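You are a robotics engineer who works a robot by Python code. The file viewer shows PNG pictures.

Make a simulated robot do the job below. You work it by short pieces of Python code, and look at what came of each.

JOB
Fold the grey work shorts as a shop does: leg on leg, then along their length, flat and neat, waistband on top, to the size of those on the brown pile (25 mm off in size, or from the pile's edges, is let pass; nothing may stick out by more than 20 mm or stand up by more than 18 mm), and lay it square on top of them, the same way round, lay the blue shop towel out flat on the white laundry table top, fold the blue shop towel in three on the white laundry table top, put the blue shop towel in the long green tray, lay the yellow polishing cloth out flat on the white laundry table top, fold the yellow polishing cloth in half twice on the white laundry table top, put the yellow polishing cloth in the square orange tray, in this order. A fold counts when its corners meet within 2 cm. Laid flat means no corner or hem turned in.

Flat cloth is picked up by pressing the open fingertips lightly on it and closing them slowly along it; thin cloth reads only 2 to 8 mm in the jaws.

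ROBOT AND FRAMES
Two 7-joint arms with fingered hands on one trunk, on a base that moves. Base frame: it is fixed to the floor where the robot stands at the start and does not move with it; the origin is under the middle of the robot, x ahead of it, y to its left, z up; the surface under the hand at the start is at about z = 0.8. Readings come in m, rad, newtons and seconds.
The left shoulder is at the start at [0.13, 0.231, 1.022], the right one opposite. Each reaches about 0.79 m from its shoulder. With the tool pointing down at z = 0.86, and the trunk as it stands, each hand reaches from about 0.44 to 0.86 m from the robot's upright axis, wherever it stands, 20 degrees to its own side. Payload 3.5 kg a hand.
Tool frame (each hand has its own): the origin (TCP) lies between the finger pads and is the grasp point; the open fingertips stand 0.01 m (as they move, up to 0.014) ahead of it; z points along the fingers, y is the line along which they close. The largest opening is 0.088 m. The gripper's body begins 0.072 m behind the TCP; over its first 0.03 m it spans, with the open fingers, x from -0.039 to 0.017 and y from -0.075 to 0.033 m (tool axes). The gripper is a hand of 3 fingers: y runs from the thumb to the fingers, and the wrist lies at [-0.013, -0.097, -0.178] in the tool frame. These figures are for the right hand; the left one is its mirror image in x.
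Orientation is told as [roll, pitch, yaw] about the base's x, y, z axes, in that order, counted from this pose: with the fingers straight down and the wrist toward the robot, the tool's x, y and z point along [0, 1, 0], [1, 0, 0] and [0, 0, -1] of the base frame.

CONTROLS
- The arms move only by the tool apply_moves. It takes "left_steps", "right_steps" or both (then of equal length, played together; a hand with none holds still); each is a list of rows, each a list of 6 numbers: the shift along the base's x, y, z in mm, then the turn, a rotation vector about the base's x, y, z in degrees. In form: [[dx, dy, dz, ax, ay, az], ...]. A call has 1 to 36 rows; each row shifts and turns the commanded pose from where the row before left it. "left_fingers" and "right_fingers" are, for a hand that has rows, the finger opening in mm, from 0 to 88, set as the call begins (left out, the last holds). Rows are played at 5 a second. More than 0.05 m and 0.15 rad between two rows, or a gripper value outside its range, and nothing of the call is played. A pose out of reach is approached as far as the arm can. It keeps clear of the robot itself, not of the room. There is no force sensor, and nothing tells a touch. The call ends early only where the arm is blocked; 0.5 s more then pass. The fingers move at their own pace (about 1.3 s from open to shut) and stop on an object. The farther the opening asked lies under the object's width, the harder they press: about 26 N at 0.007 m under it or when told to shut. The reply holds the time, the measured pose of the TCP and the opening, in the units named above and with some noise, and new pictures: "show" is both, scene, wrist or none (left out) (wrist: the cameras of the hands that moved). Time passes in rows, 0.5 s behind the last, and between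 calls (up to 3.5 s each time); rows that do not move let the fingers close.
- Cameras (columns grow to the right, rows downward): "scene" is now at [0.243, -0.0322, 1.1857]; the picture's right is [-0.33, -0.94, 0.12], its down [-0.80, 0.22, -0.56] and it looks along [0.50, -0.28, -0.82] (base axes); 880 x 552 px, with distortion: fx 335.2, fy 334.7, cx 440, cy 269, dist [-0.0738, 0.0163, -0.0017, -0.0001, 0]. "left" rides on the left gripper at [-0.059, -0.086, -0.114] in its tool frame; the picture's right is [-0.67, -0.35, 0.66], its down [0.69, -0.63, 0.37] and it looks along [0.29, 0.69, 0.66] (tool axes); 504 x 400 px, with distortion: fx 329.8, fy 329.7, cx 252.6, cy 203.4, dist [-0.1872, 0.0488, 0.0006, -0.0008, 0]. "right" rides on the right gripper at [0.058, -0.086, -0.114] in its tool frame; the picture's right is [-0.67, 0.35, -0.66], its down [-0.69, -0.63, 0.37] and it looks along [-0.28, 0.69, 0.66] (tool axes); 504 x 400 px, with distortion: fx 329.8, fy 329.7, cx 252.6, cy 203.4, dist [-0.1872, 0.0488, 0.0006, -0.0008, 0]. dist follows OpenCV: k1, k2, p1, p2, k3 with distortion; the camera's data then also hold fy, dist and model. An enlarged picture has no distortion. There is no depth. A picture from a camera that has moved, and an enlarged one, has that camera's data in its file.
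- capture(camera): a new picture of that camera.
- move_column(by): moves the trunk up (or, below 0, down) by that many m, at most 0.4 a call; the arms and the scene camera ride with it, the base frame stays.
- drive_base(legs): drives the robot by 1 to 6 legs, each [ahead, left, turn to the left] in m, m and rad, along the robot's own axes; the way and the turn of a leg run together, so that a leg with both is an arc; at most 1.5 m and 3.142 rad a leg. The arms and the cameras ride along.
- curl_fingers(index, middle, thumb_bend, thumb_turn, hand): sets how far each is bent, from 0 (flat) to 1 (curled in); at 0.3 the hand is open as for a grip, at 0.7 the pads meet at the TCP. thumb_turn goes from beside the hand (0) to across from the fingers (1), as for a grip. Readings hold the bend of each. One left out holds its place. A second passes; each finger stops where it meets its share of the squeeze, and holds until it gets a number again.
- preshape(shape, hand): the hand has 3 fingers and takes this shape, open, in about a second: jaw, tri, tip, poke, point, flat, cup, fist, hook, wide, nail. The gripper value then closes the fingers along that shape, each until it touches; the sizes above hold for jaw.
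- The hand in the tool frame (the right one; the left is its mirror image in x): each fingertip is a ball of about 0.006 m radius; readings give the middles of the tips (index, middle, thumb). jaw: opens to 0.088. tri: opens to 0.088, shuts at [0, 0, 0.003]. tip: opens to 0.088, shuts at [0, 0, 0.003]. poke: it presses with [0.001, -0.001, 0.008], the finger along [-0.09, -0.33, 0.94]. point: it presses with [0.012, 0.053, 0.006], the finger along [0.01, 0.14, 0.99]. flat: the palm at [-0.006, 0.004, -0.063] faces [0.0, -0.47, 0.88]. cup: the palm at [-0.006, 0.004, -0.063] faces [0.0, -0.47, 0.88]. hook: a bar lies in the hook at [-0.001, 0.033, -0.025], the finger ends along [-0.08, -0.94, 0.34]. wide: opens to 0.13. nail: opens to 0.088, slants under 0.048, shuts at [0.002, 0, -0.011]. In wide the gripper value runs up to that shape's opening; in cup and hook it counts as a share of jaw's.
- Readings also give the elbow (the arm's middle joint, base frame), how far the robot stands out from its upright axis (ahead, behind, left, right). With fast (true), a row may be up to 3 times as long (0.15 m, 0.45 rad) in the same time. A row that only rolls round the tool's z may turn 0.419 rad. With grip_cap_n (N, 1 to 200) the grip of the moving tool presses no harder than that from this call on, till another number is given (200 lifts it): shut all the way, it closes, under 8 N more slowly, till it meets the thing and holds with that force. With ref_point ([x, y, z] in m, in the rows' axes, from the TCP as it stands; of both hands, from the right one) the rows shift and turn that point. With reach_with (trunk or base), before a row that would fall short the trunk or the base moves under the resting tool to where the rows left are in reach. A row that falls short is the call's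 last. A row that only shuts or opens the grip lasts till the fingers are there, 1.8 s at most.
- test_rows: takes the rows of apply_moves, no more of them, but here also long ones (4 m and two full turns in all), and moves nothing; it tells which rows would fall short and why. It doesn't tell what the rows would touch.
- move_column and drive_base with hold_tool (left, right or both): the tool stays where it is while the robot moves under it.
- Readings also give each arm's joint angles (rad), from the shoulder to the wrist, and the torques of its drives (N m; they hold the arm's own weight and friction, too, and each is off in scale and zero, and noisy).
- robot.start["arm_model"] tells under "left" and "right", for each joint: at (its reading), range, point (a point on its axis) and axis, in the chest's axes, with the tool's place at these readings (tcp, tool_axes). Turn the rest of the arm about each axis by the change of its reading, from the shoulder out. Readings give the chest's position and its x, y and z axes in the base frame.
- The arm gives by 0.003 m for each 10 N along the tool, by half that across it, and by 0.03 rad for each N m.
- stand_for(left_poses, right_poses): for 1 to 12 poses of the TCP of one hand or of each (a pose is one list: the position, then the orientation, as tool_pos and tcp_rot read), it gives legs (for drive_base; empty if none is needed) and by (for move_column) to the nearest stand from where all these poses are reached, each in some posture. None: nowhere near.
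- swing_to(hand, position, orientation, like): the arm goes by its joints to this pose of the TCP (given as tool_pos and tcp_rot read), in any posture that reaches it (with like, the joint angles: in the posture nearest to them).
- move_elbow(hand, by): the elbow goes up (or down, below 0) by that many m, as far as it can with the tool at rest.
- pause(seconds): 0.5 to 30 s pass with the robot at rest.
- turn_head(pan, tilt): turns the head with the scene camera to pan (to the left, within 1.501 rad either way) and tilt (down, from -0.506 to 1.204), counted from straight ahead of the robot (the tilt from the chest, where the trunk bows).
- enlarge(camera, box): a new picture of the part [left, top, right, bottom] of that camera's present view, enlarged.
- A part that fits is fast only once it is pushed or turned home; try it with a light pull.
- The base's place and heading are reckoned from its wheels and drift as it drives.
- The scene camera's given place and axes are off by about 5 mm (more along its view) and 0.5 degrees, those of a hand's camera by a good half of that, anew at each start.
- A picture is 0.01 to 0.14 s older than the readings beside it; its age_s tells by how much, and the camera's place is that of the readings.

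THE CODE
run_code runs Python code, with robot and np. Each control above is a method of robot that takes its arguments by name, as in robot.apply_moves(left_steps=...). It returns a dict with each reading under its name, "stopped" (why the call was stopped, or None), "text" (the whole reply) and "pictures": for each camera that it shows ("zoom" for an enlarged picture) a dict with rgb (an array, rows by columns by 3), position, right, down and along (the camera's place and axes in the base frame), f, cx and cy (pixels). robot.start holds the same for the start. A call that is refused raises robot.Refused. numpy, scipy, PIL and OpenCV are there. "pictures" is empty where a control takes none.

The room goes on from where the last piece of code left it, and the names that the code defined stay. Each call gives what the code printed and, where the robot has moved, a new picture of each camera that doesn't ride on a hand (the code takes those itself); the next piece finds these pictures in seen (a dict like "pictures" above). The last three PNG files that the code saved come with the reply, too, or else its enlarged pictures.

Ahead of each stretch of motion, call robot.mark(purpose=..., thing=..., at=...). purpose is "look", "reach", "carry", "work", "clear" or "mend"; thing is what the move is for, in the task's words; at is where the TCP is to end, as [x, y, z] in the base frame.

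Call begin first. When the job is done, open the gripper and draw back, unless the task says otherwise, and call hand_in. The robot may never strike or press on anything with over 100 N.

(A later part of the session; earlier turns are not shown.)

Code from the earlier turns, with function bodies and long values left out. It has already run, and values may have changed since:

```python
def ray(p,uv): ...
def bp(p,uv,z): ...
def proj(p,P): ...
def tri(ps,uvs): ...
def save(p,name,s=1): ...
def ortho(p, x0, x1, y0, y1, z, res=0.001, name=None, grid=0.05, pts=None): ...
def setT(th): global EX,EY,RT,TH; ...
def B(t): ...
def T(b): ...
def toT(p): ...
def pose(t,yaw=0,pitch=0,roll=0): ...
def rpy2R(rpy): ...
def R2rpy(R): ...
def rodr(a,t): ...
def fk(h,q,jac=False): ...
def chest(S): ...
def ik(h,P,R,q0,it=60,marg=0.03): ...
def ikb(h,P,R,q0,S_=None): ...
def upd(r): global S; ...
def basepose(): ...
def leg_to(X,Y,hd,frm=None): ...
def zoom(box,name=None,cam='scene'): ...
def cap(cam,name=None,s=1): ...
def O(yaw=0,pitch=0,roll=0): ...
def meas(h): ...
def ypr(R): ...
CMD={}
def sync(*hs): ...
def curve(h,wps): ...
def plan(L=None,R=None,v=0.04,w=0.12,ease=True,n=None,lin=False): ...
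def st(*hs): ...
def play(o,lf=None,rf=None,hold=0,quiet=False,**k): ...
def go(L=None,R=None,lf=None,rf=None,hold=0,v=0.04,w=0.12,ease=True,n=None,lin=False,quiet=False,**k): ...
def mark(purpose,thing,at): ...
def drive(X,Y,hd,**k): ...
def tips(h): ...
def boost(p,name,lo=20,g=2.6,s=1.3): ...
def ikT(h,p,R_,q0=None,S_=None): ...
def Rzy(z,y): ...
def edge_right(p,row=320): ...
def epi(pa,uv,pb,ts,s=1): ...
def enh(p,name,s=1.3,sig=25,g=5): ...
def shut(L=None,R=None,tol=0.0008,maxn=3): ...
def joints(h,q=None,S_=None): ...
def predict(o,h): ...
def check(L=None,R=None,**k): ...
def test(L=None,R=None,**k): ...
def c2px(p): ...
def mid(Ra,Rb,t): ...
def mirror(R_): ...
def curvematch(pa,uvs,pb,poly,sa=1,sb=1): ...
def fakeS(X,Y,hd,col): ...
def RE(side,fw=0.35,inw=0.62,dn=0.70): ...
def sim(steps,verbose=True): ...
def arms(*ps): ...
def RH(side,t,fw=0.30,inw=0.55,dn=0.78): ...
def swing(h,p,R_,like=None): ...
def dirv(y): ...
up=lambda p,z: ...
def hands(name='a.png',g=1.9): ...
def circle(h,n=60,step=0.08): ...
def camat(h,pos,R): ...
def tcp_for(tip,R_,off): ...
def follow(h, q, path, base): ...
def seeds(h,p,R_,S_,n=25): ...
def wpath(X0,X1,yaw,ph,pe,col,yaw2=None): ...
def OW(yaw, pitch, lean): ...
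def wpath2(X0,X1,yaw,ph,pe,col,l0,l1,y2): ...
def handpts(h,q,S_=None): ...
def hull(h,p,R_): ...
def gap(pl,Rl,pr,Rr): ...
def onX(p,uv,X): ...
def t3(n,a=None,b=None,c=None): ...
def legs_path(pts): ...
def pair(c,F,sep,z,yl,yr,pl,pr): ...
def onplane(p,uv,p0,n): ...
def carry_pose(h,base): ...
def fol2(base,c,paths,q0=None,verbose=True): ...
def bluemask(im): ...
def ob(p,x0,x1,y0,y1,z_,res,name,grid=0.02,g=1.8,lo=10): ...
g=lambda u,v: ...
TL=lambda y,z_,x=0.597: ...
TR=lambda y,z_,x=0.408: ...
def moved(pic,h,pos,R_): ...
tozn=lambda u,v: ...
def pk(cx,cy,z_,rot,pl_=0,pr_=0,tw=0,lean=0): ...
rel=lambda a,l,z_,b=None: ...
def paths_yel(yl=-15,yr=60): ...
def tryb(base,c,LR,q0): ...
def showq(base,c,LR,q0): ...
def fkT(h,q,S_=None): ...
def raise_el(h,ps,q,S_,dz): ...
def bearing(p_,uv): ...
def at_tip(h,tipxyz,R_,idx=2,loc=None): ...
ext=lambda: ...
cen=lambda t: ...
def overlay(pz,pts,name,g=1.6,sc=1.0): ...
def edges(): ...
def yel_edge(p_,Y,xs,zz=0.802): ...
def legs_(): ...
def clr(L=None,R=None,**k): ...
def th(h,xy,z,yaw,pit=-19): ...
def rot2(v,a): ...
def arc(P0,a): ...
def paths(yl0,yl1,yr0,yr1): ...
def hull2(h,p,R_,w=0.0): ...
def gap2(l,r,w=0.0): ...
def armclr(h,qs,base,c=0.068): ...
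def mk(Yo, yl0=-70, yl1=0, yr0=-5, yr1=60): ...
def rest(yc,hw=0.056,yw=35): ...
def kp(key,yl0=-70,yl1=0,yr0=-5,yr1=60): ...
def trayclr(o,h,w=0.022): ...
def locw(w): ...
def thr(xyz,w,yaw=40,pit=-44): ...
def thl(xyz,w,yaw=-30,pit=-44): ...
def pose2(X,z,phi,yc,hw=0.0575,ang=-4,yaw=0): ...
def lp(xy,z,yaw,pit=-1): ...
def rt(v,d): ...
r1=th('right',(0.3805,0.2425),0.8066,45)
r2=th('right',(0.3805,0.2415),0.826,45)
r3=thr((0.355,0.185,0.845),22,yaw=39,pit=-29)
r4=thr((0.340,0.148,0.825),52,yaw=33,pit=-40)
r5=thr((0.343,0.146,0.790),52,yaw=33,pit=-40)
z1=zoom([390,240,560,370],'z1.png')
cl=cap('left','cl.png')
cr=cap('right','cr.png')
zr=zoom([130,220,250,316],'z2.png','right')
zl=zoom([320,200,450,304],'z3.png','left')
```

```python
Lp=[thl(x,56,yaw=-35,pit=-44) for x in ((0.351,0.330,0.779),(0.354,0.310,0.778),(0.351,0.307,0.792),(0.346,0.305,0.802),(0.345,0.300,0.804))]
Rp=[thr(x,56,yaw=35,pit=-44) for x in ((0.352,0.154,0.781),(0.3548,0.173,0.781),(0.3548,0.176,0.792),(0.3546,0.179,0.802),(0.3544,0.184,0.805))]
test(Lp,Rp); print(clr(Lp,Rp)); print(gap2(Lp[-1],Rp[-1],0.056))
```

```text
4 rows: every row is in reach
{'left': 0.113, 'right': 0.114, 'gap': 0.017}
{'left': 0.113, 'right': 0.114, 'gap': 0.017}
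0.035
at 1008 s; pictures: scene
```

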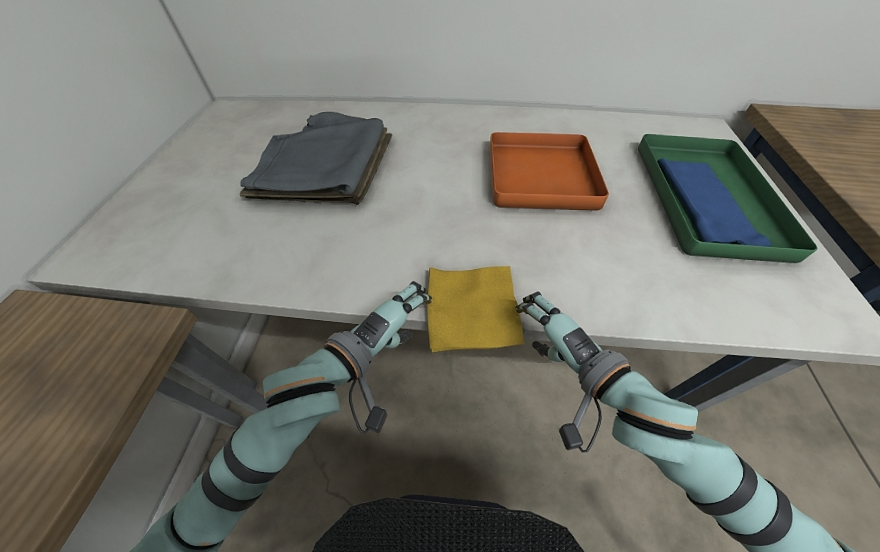

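```python
mark('reach','yellow polishing cloth',Rp[-1][0])
r=go(L=Lp[:2],R=Rp[:2],lf=56,rf=56,v=[0.007,0.006],hold=0)
print(tips('right'),tips('left'))
zr=zoom([130,220,290,380],'z2.png','right')
zl=zoom([230,220,400,380],'z3.png','left'); boost(zl,'z3.png',lo=5,g=2.2,s=1.2)
z1=zoom([390,260,560,380],'z1.png')
```

```text
left at [0.3719 0.2969 0.803 ] ypr [-34.8 -43.9  -0.2] err [-1.9  0.7 -0.4] w 0.0574 q [ 0.15  0.38 -0.51  2.2   0.24 -0.61  0.36]
right at [0.3747 0.1869 0.8051] ypr [ 34.7 -43.8  -0.1] err [ 0.1  0.1 -1.3] w 0.0554 q [ 0.22  0.63 -0.59  2.23  0.04 -0.56  0.76]
[[0.3927 0.2059 0.8255]
 [0.4018 0.1952 0.8268]
 [0.3568 0.1736 0.7798]] [[0.3901 0.278  0.8237]
 [0.3993 0.2892 0.8239]
 [0.3536 0.3095 0.7775]]
at 1010 s; pictures: scene, z2.png, z3.png, z1.png
```

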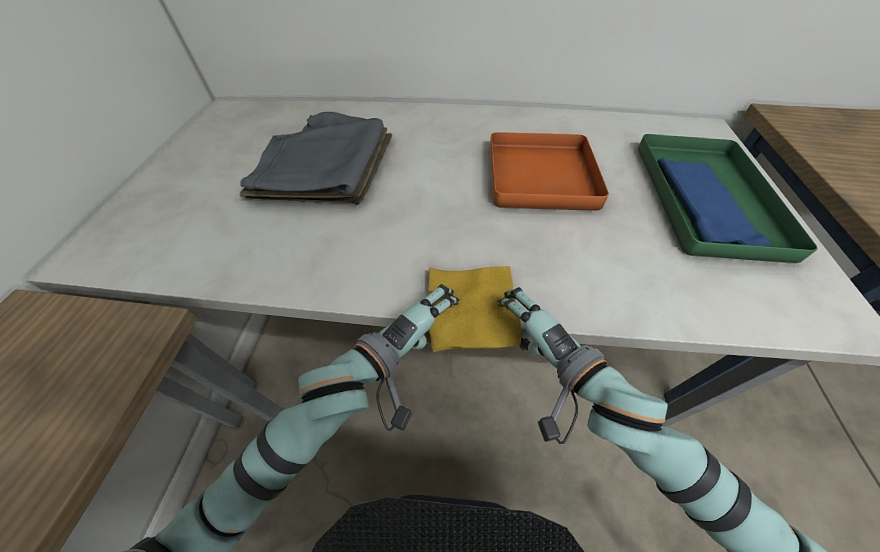

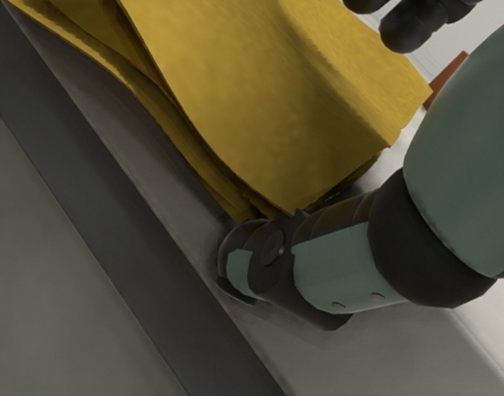

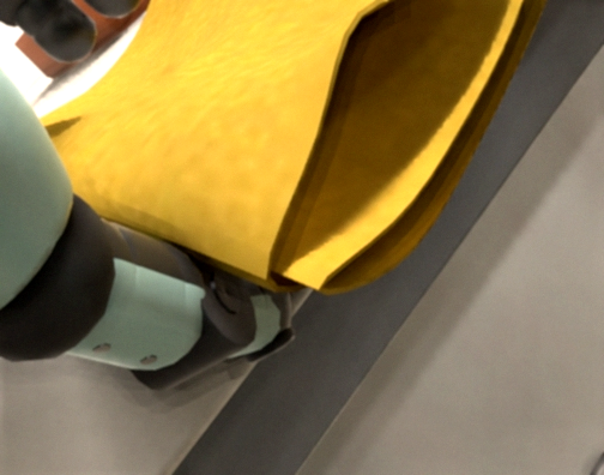

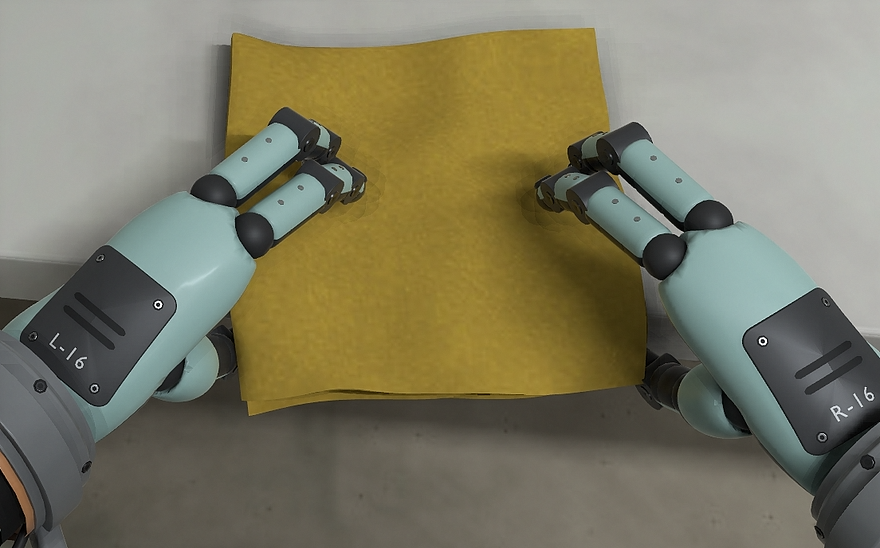

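```python
Lp=[thl(x,56,yaw=-35,pit=-44) for x in ((0.354,0.308,0.778),(0.354,0.305,0.780),(0.351,0.304,0.792),(0.346,0.303,0.802),(0.345,0.301,0.804))]
Rp=[thr(x,56,yaw=35,pit=-44) for x in ((0.354,0.175,0.7775),(0.354,0.181,0.7775),(0.3538,0.1815,0.790),(0.3536,0.182,0.801),(0.3534,0.183,0.805))]
r=go(L=Lp,R=Rp,v=0.005,hold=0)
print(tips('right'),tips('left'))
zr=zoom([130,220,290,380],'z2.png','right')
zl=zoom([230,220,400,380],'z3.png','left'); boost(zl,'z3.png',lo=5,g=2.2,s=1.2)
z1=zoom([390,260,560,380],'z1.png')
```

```text
left at [0.3641 0.2862 0.83  ] ypr [-34.8 -43.9  -0.2] err [-0.6 -0.9  0.6] w 0.0574 q [ 0.16  0.34 -0.52  2.28  0.26 -0.74  0.39]
right at [0.3715 0.1955 0.8295] ypr [ 34.6 -43.8   0.1] err [-1.6 -1.3 -0.9] w 0.0554 q [ 0.26  0.62 -0.59  2.29  0.1  -0.68  0.77]
[[0.3896 0.2144 0.8499]
 [0.3987 0.2038 0.8511]
 [0.3536 0.1822 0.8042]] [[0.3824 0.2673 0.8507]
 [0.3916 0.2785 0.8509]
 [0.3459 0.2988 0.8045]]
at 1012 s; pictures: scene, z2.png, z3.png, z1.png
```

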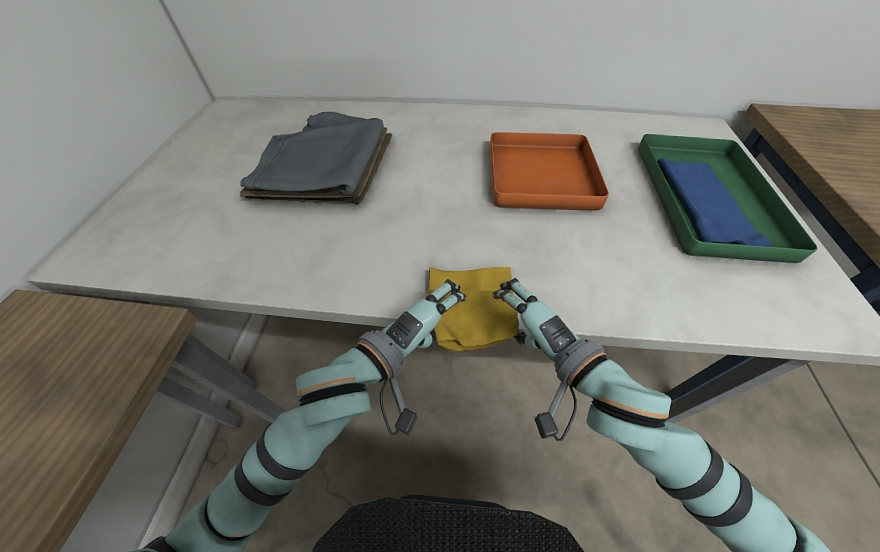

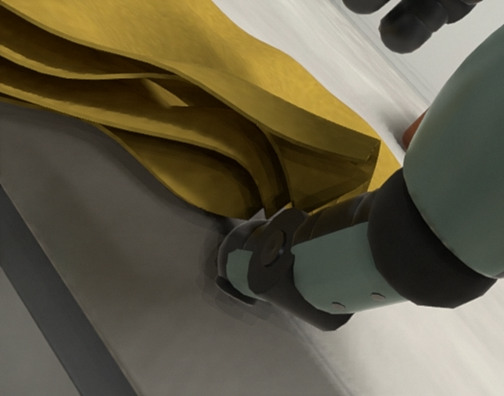

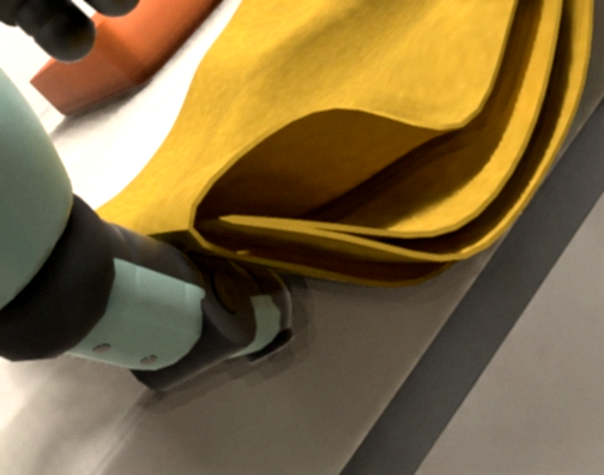

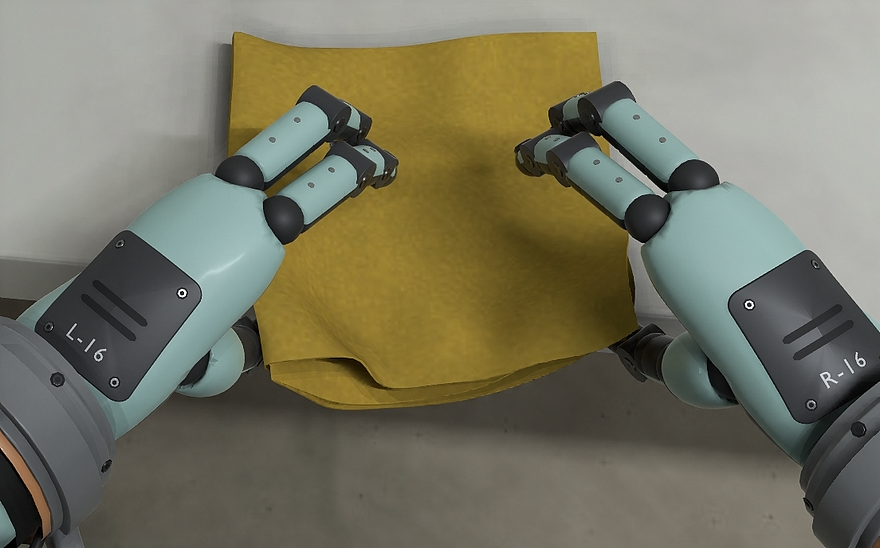

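```python
zr=zoom([160,240,280,336],'z2.png','right'); boost(zr,'z2.png',lo=5,g=2.2,s=1.8)
zl=zoom([380,60,504,200],'z3.png','left'); boost(zl,'z3.png',lo=5,g=2.2,s=1.6)
zs=zoom([485,305,545,350],'z1.png'); boost(zs,'z1.png',lo=5,g=1.8,s=1.0)
```

```text
at 1012 s; pictures: z2.png, z3.png, z1.png
```

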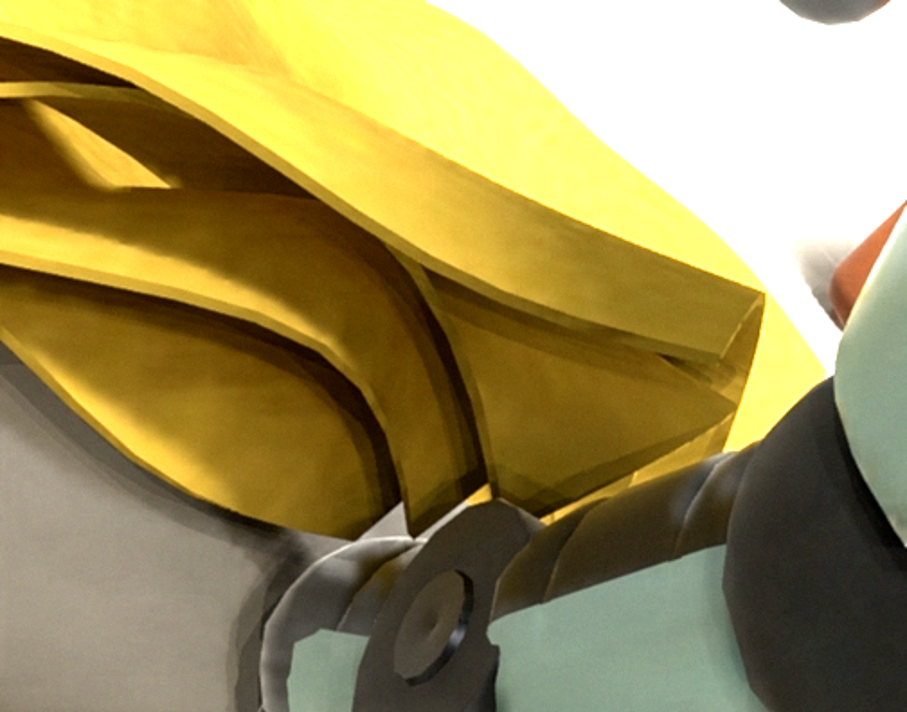

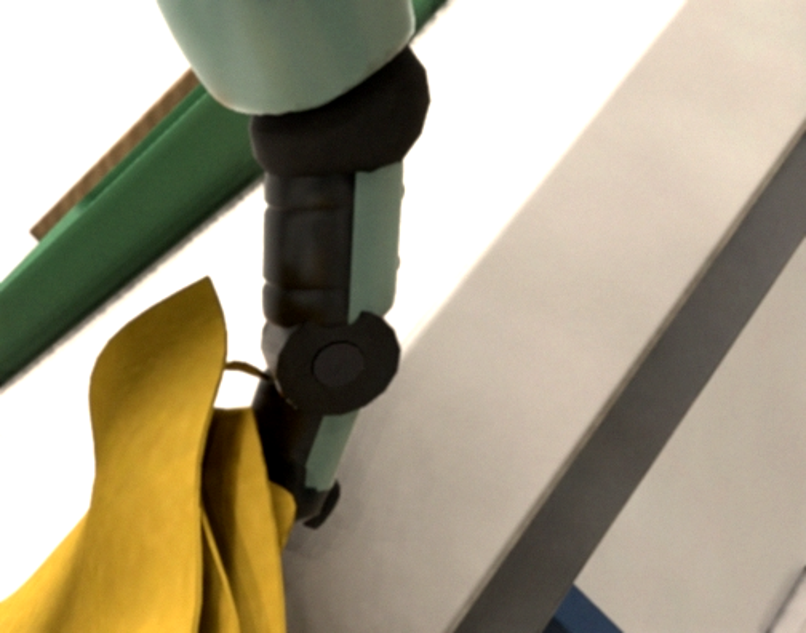

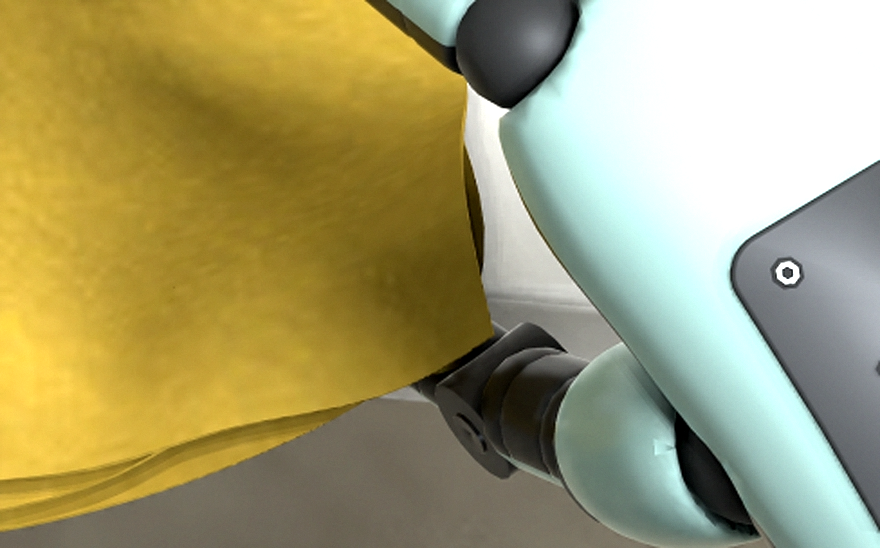

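```python
def t2(a,b): return tri([zr,zl],[(a[0]/1.8,a[1]/1.8),(b[0]/1.6,b[1]/1.6)])
print('L4',t2((720,360),(207,277)), t2((762,293),(207,277)))
print('L2',t2((410,540),(252,408)))
print('L1',t2((355,540),(295,500)),t2((355,540),(272,482)),t2((230,510),(295,510)))
print('L3',t2((495,500),(290,400)),t2((540,515),(290,400)))
print(proj(zr,tips('right')[2])*1.8, proj(zl,tips('right')[2])*1.6)
```

```text
L4 (array([0.3441, 0.1788, 0.8311]), [7.760699728524968, 3.4773893367741366]) (array([0.3435, 0.1798, 0.8332]), [13.284710768120538, 5.9812701242286925])
L2 (array([0.3485, 0.1842, 0.8127]), [23.83067047574531, 11.007980290417322])
L1 (array([0.353 , 0.1873, 0.8039]), [25.108054934627425, 12.01837699696963]) (array([0.3531, 0.1872, 0.8058]), [5.8708200030508175, 2.7920476327912853]) (array([0.3483, 0.1925, 0.803 ]), [6.960974386857855, 3.3620219901357884])
L3 (array([0.3462, 0.1823, 0.8143]), [18.29299572638482, 8.435362731739355]) (array([0.3482, 0.1803, 0.8144]), [25.329081442593814, 11.642609928662022])
[385.     635.3436] [292.1887 465.9034]
at 1012 s; pictures: none, as the robot has not moved
```

```python
Rp=[thr((0.352,0.179,0.792),61,yaw=35,pit=-44),thr((0.353,0.178,0.770),66,yaw=35,pit=-44),thr((0.3542,0.189,0.770),66,yaw=35,pit=-44)]
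test(None,Rp); print(gap2(CMD['left'],Rp[-1],0.062))
mark('mend','yellow polishing cloth',Rp[-1][0])
r=go(R=Rp,rf=66,v=0.006,hold=0)
print(tips('right'))
zr=zoom([130,220,290,380],'z2.png','right'); boost(zr,'z2.png',lo=5,g=1.8,s=1.4)
zl=zoom([380,60,504,200],'z3.png','left'); boost(zl,'z3.png',lo=5,g=2.2,s=1.4)
z1=zoom([390,260,560,380],'z1.png')
```

```text
2 rows: every row is in reach
0.028
right at [0.3782 0.2045 0.7986] ypr [ 34.6 -43.9   0.1] err [ 1.2 -0.4 -0.3] w 0.0661 q [ 0.24  0.58 -0.62  2.19 -0.   -0.58  0.77]
[[0.3997 0.2258 0.8234]
 [0.4081 0.2138 0.8234]
 [0.3574 0.1895 0.7692]]
at 1014 s; pictures: scene, z2.png, z3.png, z1.png
```

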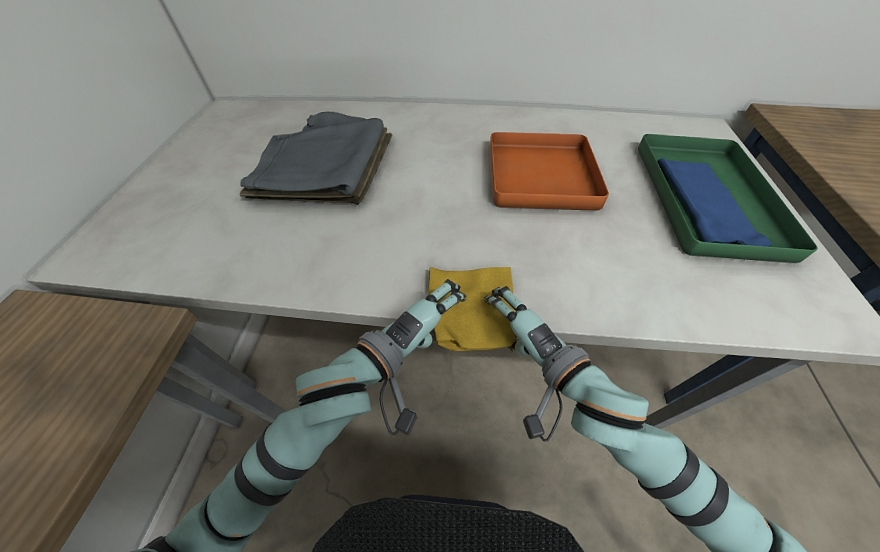

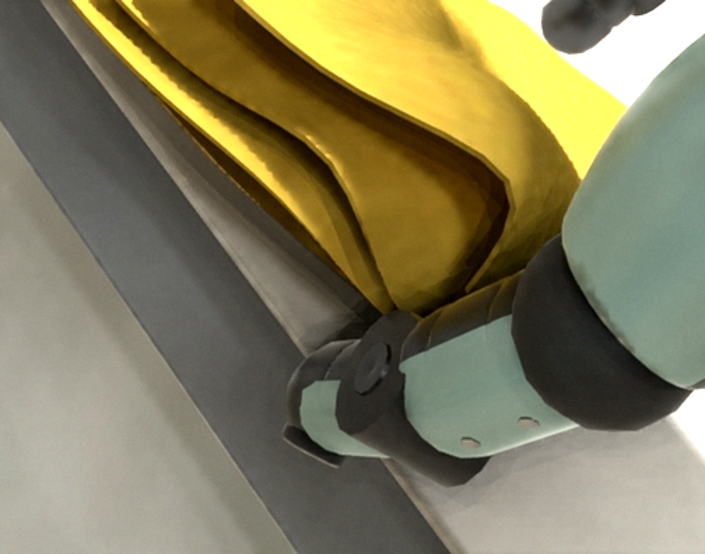

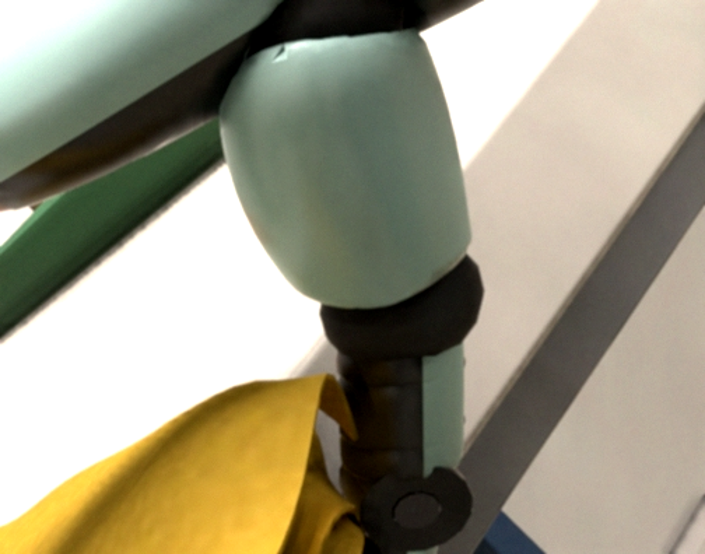

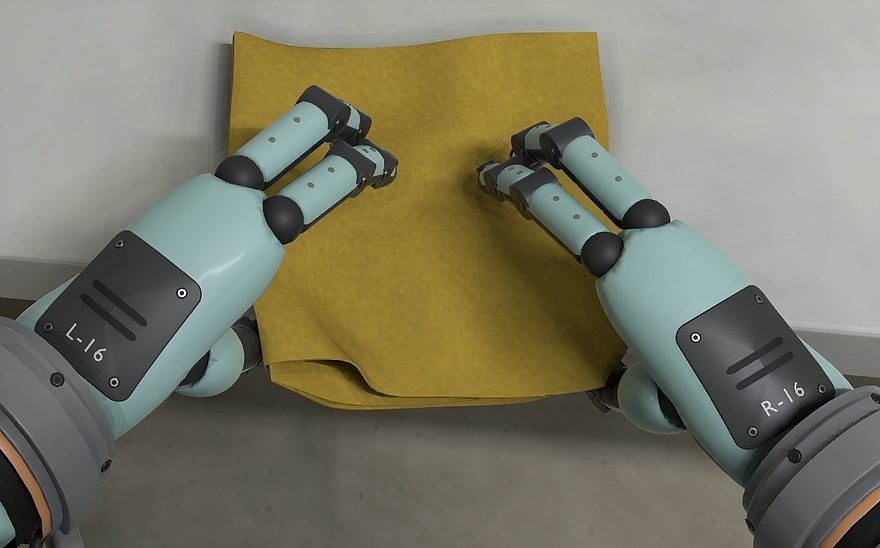

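```python
J=tri([zr,zl],[(373/1.4,367/1.4),(417/1.4,508/1.4)]); print(J, tips('right')[2])
print('L4 tip',tri([zr,zl],[(468/1.4,290/1.4),(355/1.4,438/1.4)]))
for yaw in (35,45):
  for pit in (-60,-70,-78):
    w=thr((0.354,0.184,0.772),56,yaw=yaw,pit=pit); w2=thr((0.353,0.184,0.802),20,yaw=yaw,pit=pit)
    print(yaw,pit,np.round(w[0],3),end=' '); test(None,[w,w2]); 
    H=hull2('right',w[0],w[1],0.056); print('   minz',H[:,2].min().round(3),'gap',gap2(CMD['left'],w,0.056))
```

```text
(array([0.3433, 0.1847, 0.7792]), [3.065781746424531, 2.4274332486556873]) [0.3574 0.1895 0.7692]
L4 tip (array([0.3433, 0.1834, 0.7928]), [3.3021033683224488, 2.560166661176165])
35 -60 [0.367 0.193 0.803] 4 rows: every row is in reach
   minz 0.758 gap 0.048
35 -70 [0.363 0.19  0.805] 6 rows: every row is in reach
   minz 0.726 gap 0.055
35 -78 [0.359 0.187 0.807] 7 rows: every row is in reach
   minz 0.698 gap 0.062
45 -60 [0.365 0.195 0.803] 5 rows: every row is in reach
   minz 0.758 gap 0.046
45 -70 [0.361 0.191 0.805] 6 rows: every row is in reach
   minz 0.726 gap 0.054
45 -78 [0.358 0.188 0.807] 7 rows: every row is in reach
   minz 0.698 gap 0.063
at 1014 s; pictures: scene
```

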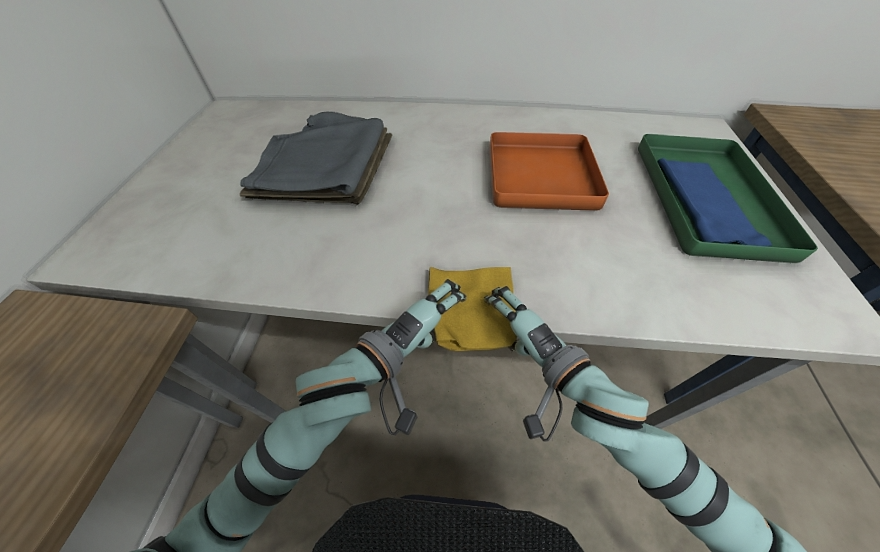

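```python
Rp=[thr((0.352,0.186,0.769),66,yaw=35,pit=-55),thr((0.351,0.184,0.770),66,yaw=35,pit=-67),thr((0.351,0.183,0.773),66,yaw=35,pit=-78)]
test(None,Rp); print(clr(None,Rp))
r=go(R=Rp,v=0.006,hold=0)
print(tips('right'))
cr=cap('right','cr.png')
zl=zoom([380,60,504,200],'z3.png','left'); boost(zl,'z3.png',lo=5,g=2.2,s=1.4)
z1=zoom([390,260,560,380],'z1.png')
```

```text
6 rows: every row is in reach
{'right': 0.108}
{'right': 0.108}
right at [0.3557 0.1875 0.8114] ypr [ 33.8 -77.8   1. ] err [-0.9  0.6 -1. ] w 0.0662 q [-0.06  0.22 -0.35  1.9  -0.49  0.57  0.35]
[[0.3617 0.198  0.8487]
 [0.3701 0.186  0.8486]
 [0.3519 0.1844 0.7727]]
at 1017 s; pictures: scene, cr.png, z3.png, z1.png
```

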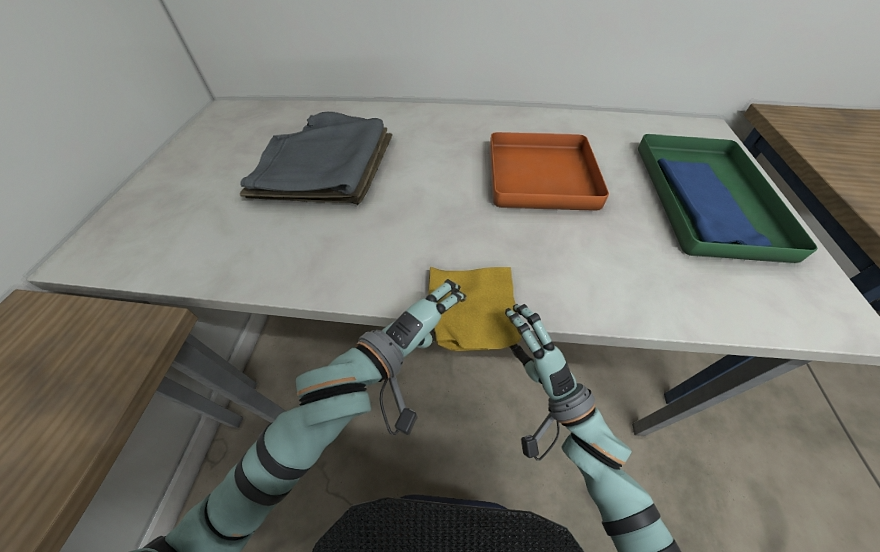

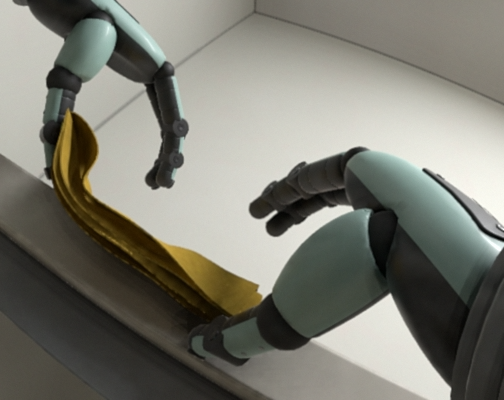

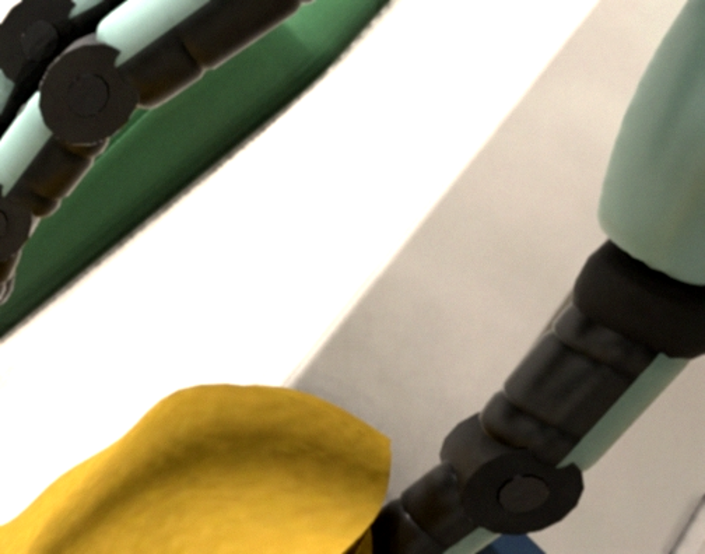

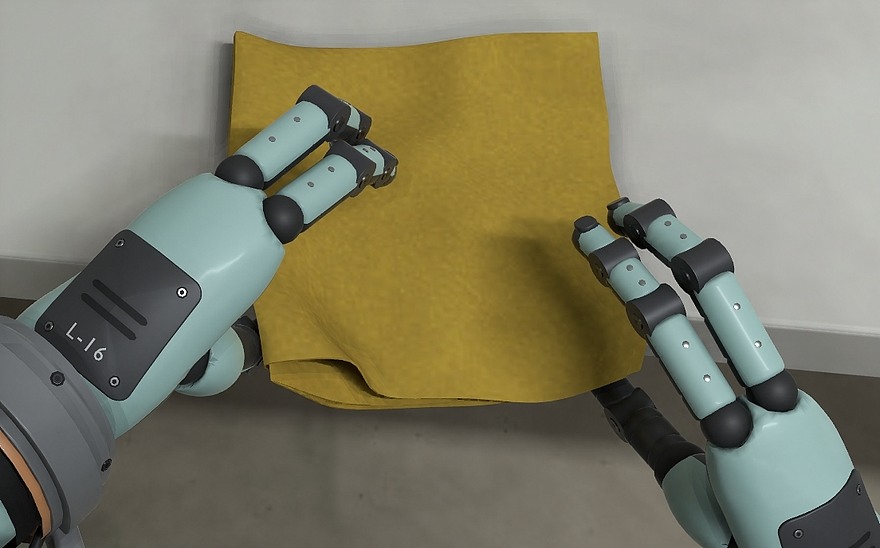

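```python
zr=zoom([150,250,290,372],'z2.png','right'); boost(zr,'z2.png',lo=5,g=2.4,s=1.8)
zl=zoom([400,130,504,230],'z3.png','left'); boost(zl,'z3.png',lo=5,g=2.4,s=1.6)
```

```text
at 1017 s; pictures: z2.png, z3.png
```

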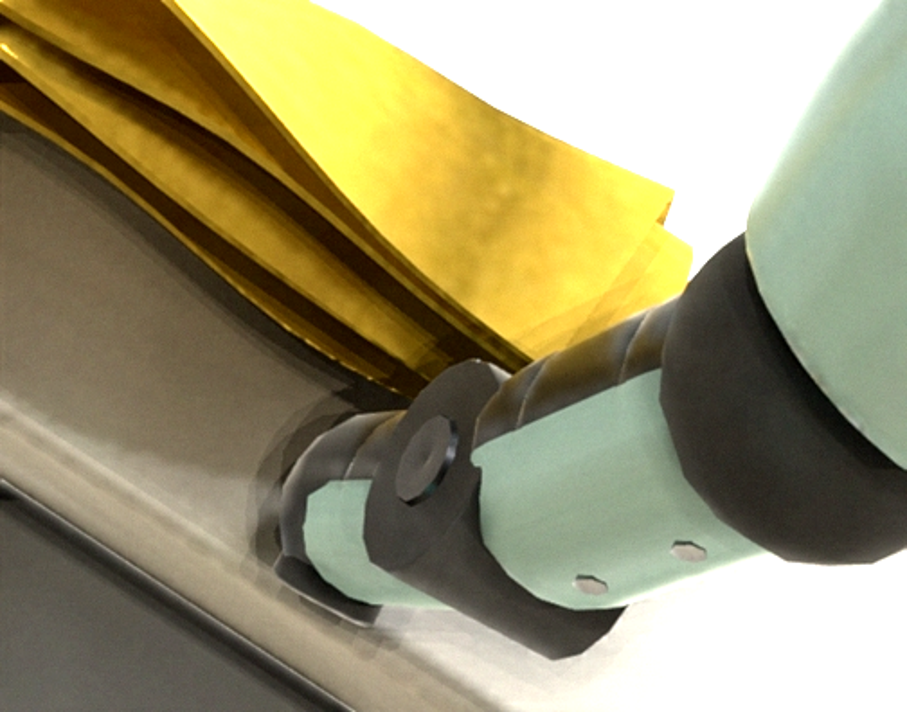

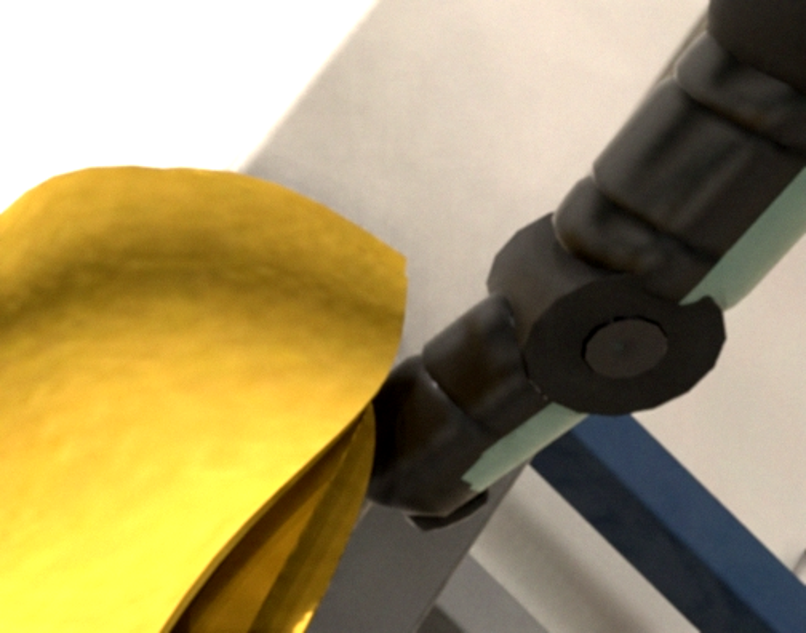

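```python
def cm(pa,uvsa,pb,poly):
    poly=np.array(poly,float); pts=[]
    for i in range(len(poly)-1):
        for s in np.linspace(0,1,30): pts.append(poly[i]*(1-s)+poly[i+1]*s)
    for uv in uvsa:
        best=min(((sum(tri([pa,pb],[uv,q])[1]),tuple(q)) for q in pts))
        print(np.round(uv), np.round(best[1]), np.round(tri([pa,pb],[uv,best[1]])[0],4), round(best[0],1))
cm(zr,np.array([(160,225),(260,310),(340,365),(405,395)])/1.8,zl,np.array([(372,405),(374,440),(368,490),(335,560),(300,630),(270,690)])/1.6)
print('L4')
cm(zr,np.array([(250,95),(330,190),(430,290),(530,360)])/1.8,zl,np.array([(406,260),(402,335),(380,385),(320,450),(240,530),(165,630),(130,690)])/1.6)
print(np.round(bp(z1,(641,372),0.787),4),[np.round(bp(z1,uv,0.785),4) for uv in ((590,393),(550,402),(500,402))])
```

```text
[ 89. 125.] [226. 314.] [0.3412 0.2038 0.7807] 0.3
[144. 172.] [233. 280.] [0.3454 0.1951 0.7801] 0.4
[189. 203.] [233. 255.] [0.3488 0.1886 0.7805] 0.2
[225. 219.] [232. 253.] [0.3517 0.1846 0.7803] 22.8
L4
[139.  53.] [238. 240.] [0.333  0.2014 0.7896] 0.4
[183. 106.] [247. 219.] [0.3372 0.1937 0.7879] 0.2
[239. 161.] [252. 193.] [0.3422 0.1846 0.7867] 0.1
[294. 200.] [254. 162.] [0.3461 0.1763 0.7871] 0.8
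[0.346  0.1711 0.787 ] [array([0.3376, 0.1887, 0.785 ]), array([0.3331, 0.2026, 0.785 ]), array([0.3316, 0.2198, 0.785 ])]
at 1017 s; pictures: none, as the robot has not moved
```

```python
Rp=[thr(x,66,yaw=35,pit=-78) for x in ((0.3535,0.190,0.7705),(0.3540,0.197,0.7712),(0.3525,0.197,0.777),(0.347,0.1965,0.784),(0.3435,0.195,0.793),(0.343,0.192,0.801),(0.347,0.187,0.802))]
test(None,Rp); print(gap2(CMD['left'],Rp[-1],0.062))
mark('reach','yellow polishing cloth',Rp[-1][0])
r=go(R=Rp,v=0.004,hold=0)
print(tips('right'))
zr=zoom([150,250,290,372],'z2.png','right'); boost(zr,'z2.png',lo=5,g=2.4,s=1.6)
zl=zoom([380,60,504,200],'z3.png','left'); boost(zl,'z3.png',lo=5,g=2.2,s=1.4)
z1=zoom([390,260,560,380],'z1.png')
```

```text
2 rows: every row is in reach
0.056
right at [0.353  0.1917 0.8406] ypr [ 34.9 -78.2  -0.1] err [ 0.4  0.8 -0.8] w 0.0662 q [-0.07  0.23 -0.38  2.01 -0.47  0.46  0.4 ]
[[0.3588 0.2022 0.8779]
 [0.3673 0.1902 0.8779]
 [0.3496 0.1885 0.8018]]
at 1020 s; pictures: scene, z2.png, z3.png, z1.png
```

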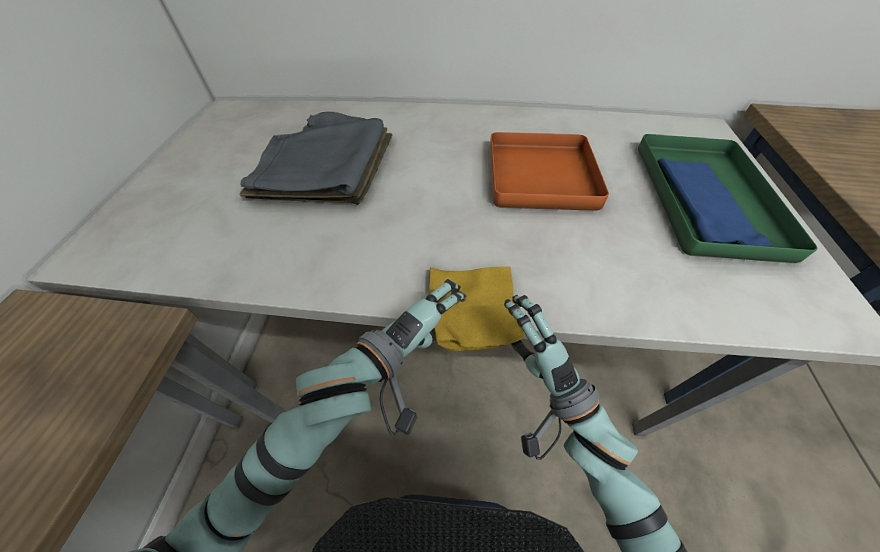

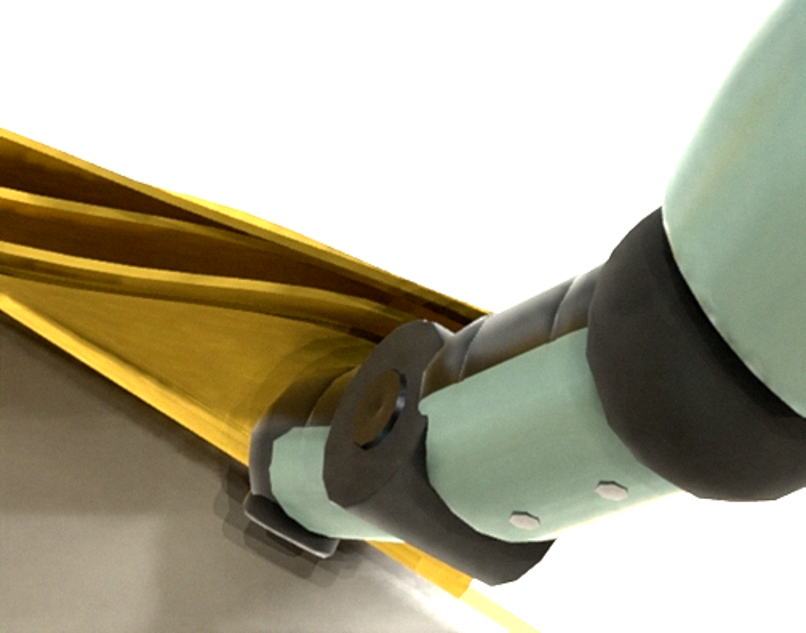

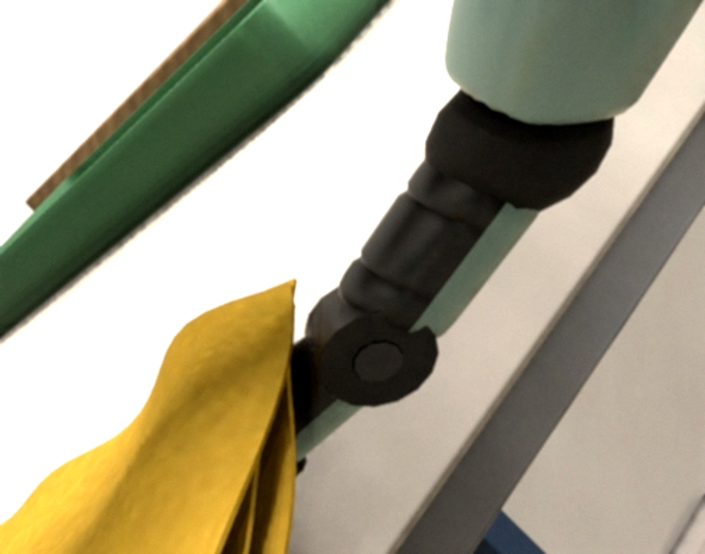

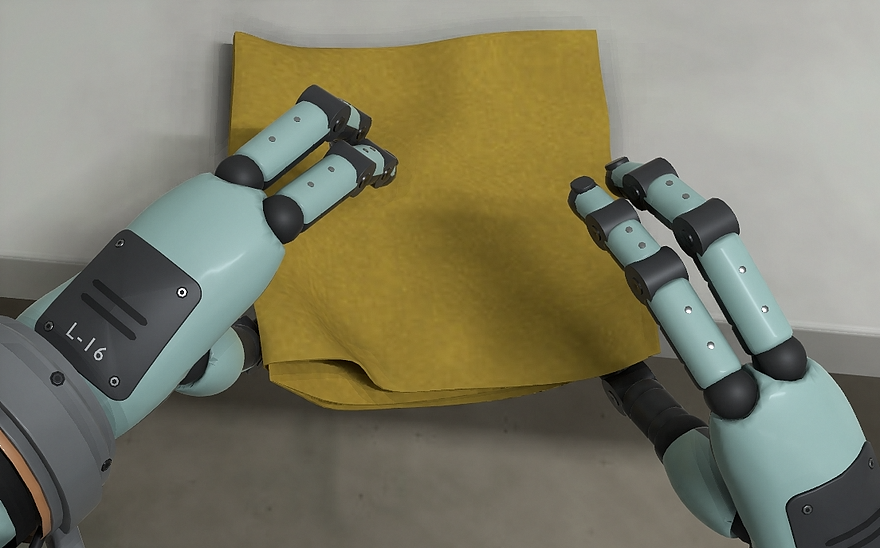

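```python
Lp=[thl((0.345,0.3005,0.804),26,yaw=-35,pit=-54)]
Rp=[thr((0.3505,0.186,0.803),26,yaw=35,pit=-68)]
test(Lp,Rp)
r=go(L=Lp,R=Rp,lf=26,rf=26,n=[3],ease=False,grip_cap_n=14)
print(tips('right'),tips('left'))
zr=zoom([150,190,310,350],'z2.png','right'); boost(zr,'z2.png',lo=5,g=2.0,s=1.3)
zl=zoom([210,170,400,350],'z3.png','left'); boost(zl,'z3.png',lo=5,g=2.2,s=1.3)
z1=zoom([390,260,560,380],'z1.png')
```

```text
2 rows: every row is in reach
left at [0.3528 0.293  0.8202] ypr [-34.9 -53.9   0. ] err [-0.8 -1.5 -0.9] w 0.0257 q [ 0.04  0.35 -0.52  2.22  0.09 -0.33  0.28]
right at [0.3555 0.19   0.8219] ypr [ 34.  -67.9   0.9] err [ 0.   0.5 -0.2] w 0.0285 q [-0.04  0.34 -0.43  2.07 -0.42  0.2   0.54]
[[0.361  0.1998 0.8377]
 [0.3681 0.1888 0.8382]
 [0.3509 0.1872 0.8002]] [[0.3598 0.2814 0.8321]
 [0.3684 0.2931 0.8326]
 [0.3454 0.299  0.8025]]
at 1022 s; pictures: scene, z2.png, z3.png, z1.png
```

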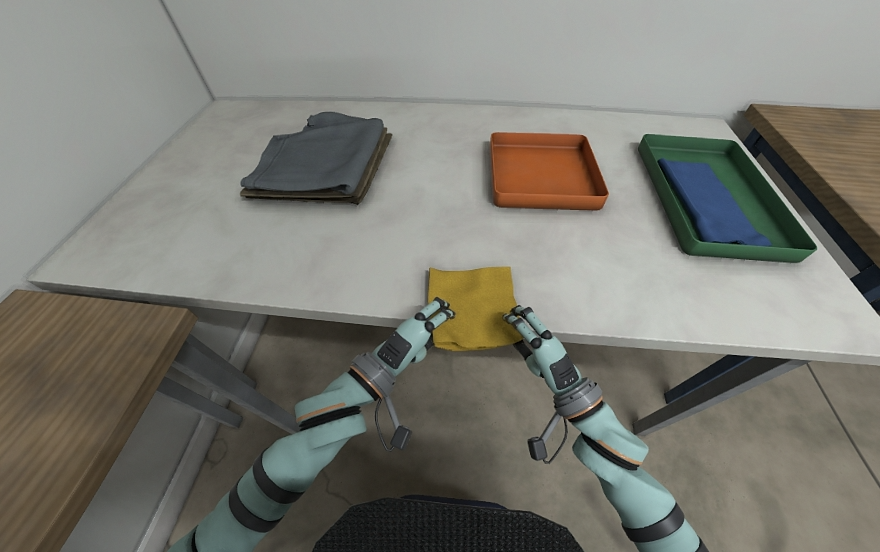

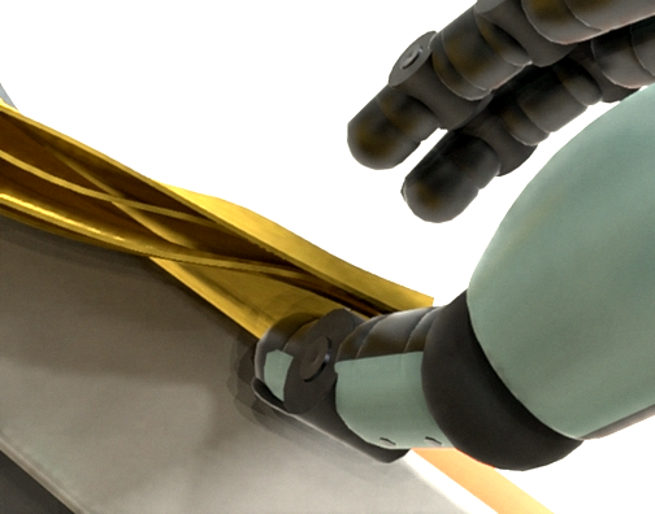

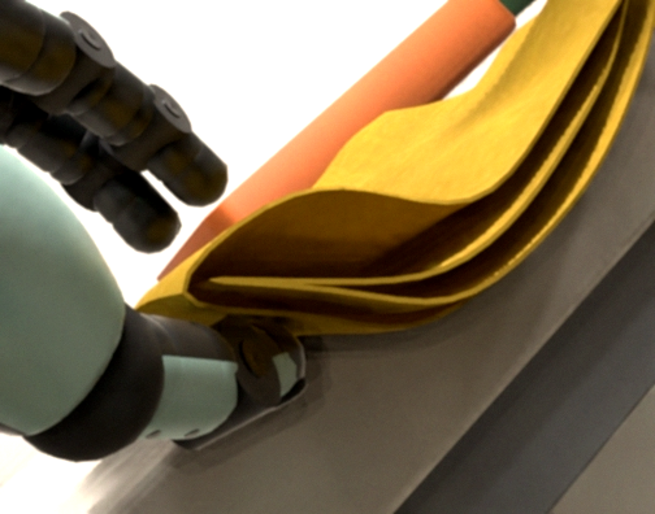

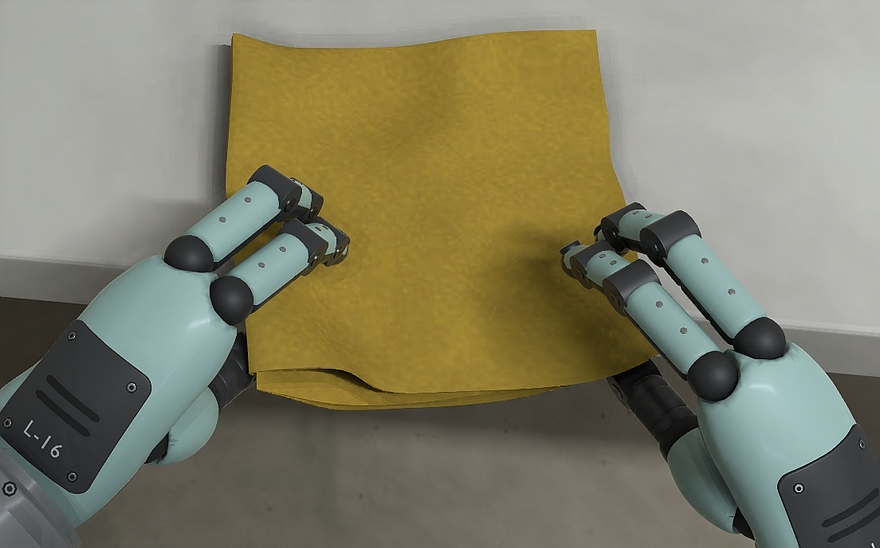

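```python
Lp=[thl((0.345,0.3005,0.806),0,yaw=-35,pit=-54)]
Rp=[thr((0.3505,0.186,0.805),0,yaw=35,pit=-62)]
r=go(L=Lp,R=Rp,lf=0,rf=0,n=[2],ease=False,hold=5,grip_cap_n=14)
print(tips('right'),tips('left'))
zr=zoom([150,190,310,350],'z2.png','right'); boost(zr,'z2.png',lo=5,g=2.0,s=1.3)
zl=zoom([210,170,400,350],'z3.png','left'); boost(zl,'z3.png',lo=5,g=2.2,s=1.3)
z1=zoom([390,260,560,380],'z1.png')
```

```text
left at [0.3462 0.2988 0.8129] ypr [-35.1 -53.9   0.1] err [-0.2 -0.7 -0.5] w 0.0 q [ 0.    0.37 -0.52  2.21  0.08 -0.29  0.27]
right at [0.3496 0.1847 0.8116] ypr [ 34.5 -62.1   0.3] err [-1.5 -1.7 -1. ] w 0.0 q [-0.04  0.42 -0.46  2.13 -0.37  0.04  0.6 ]
[[0.3511 0.1931 0.8134]
 [0.3616 0.1794 0.8132]
 [0.3493 0.1842 0.802 ]] [[0.3467 0.2902 0.8134]
 [0.3573 0.3031 0.8137]
 [0.3455 0.2997 0.8035]]
at 1025 s; pictures: scene, z2.png, z3.png, z1.png
```

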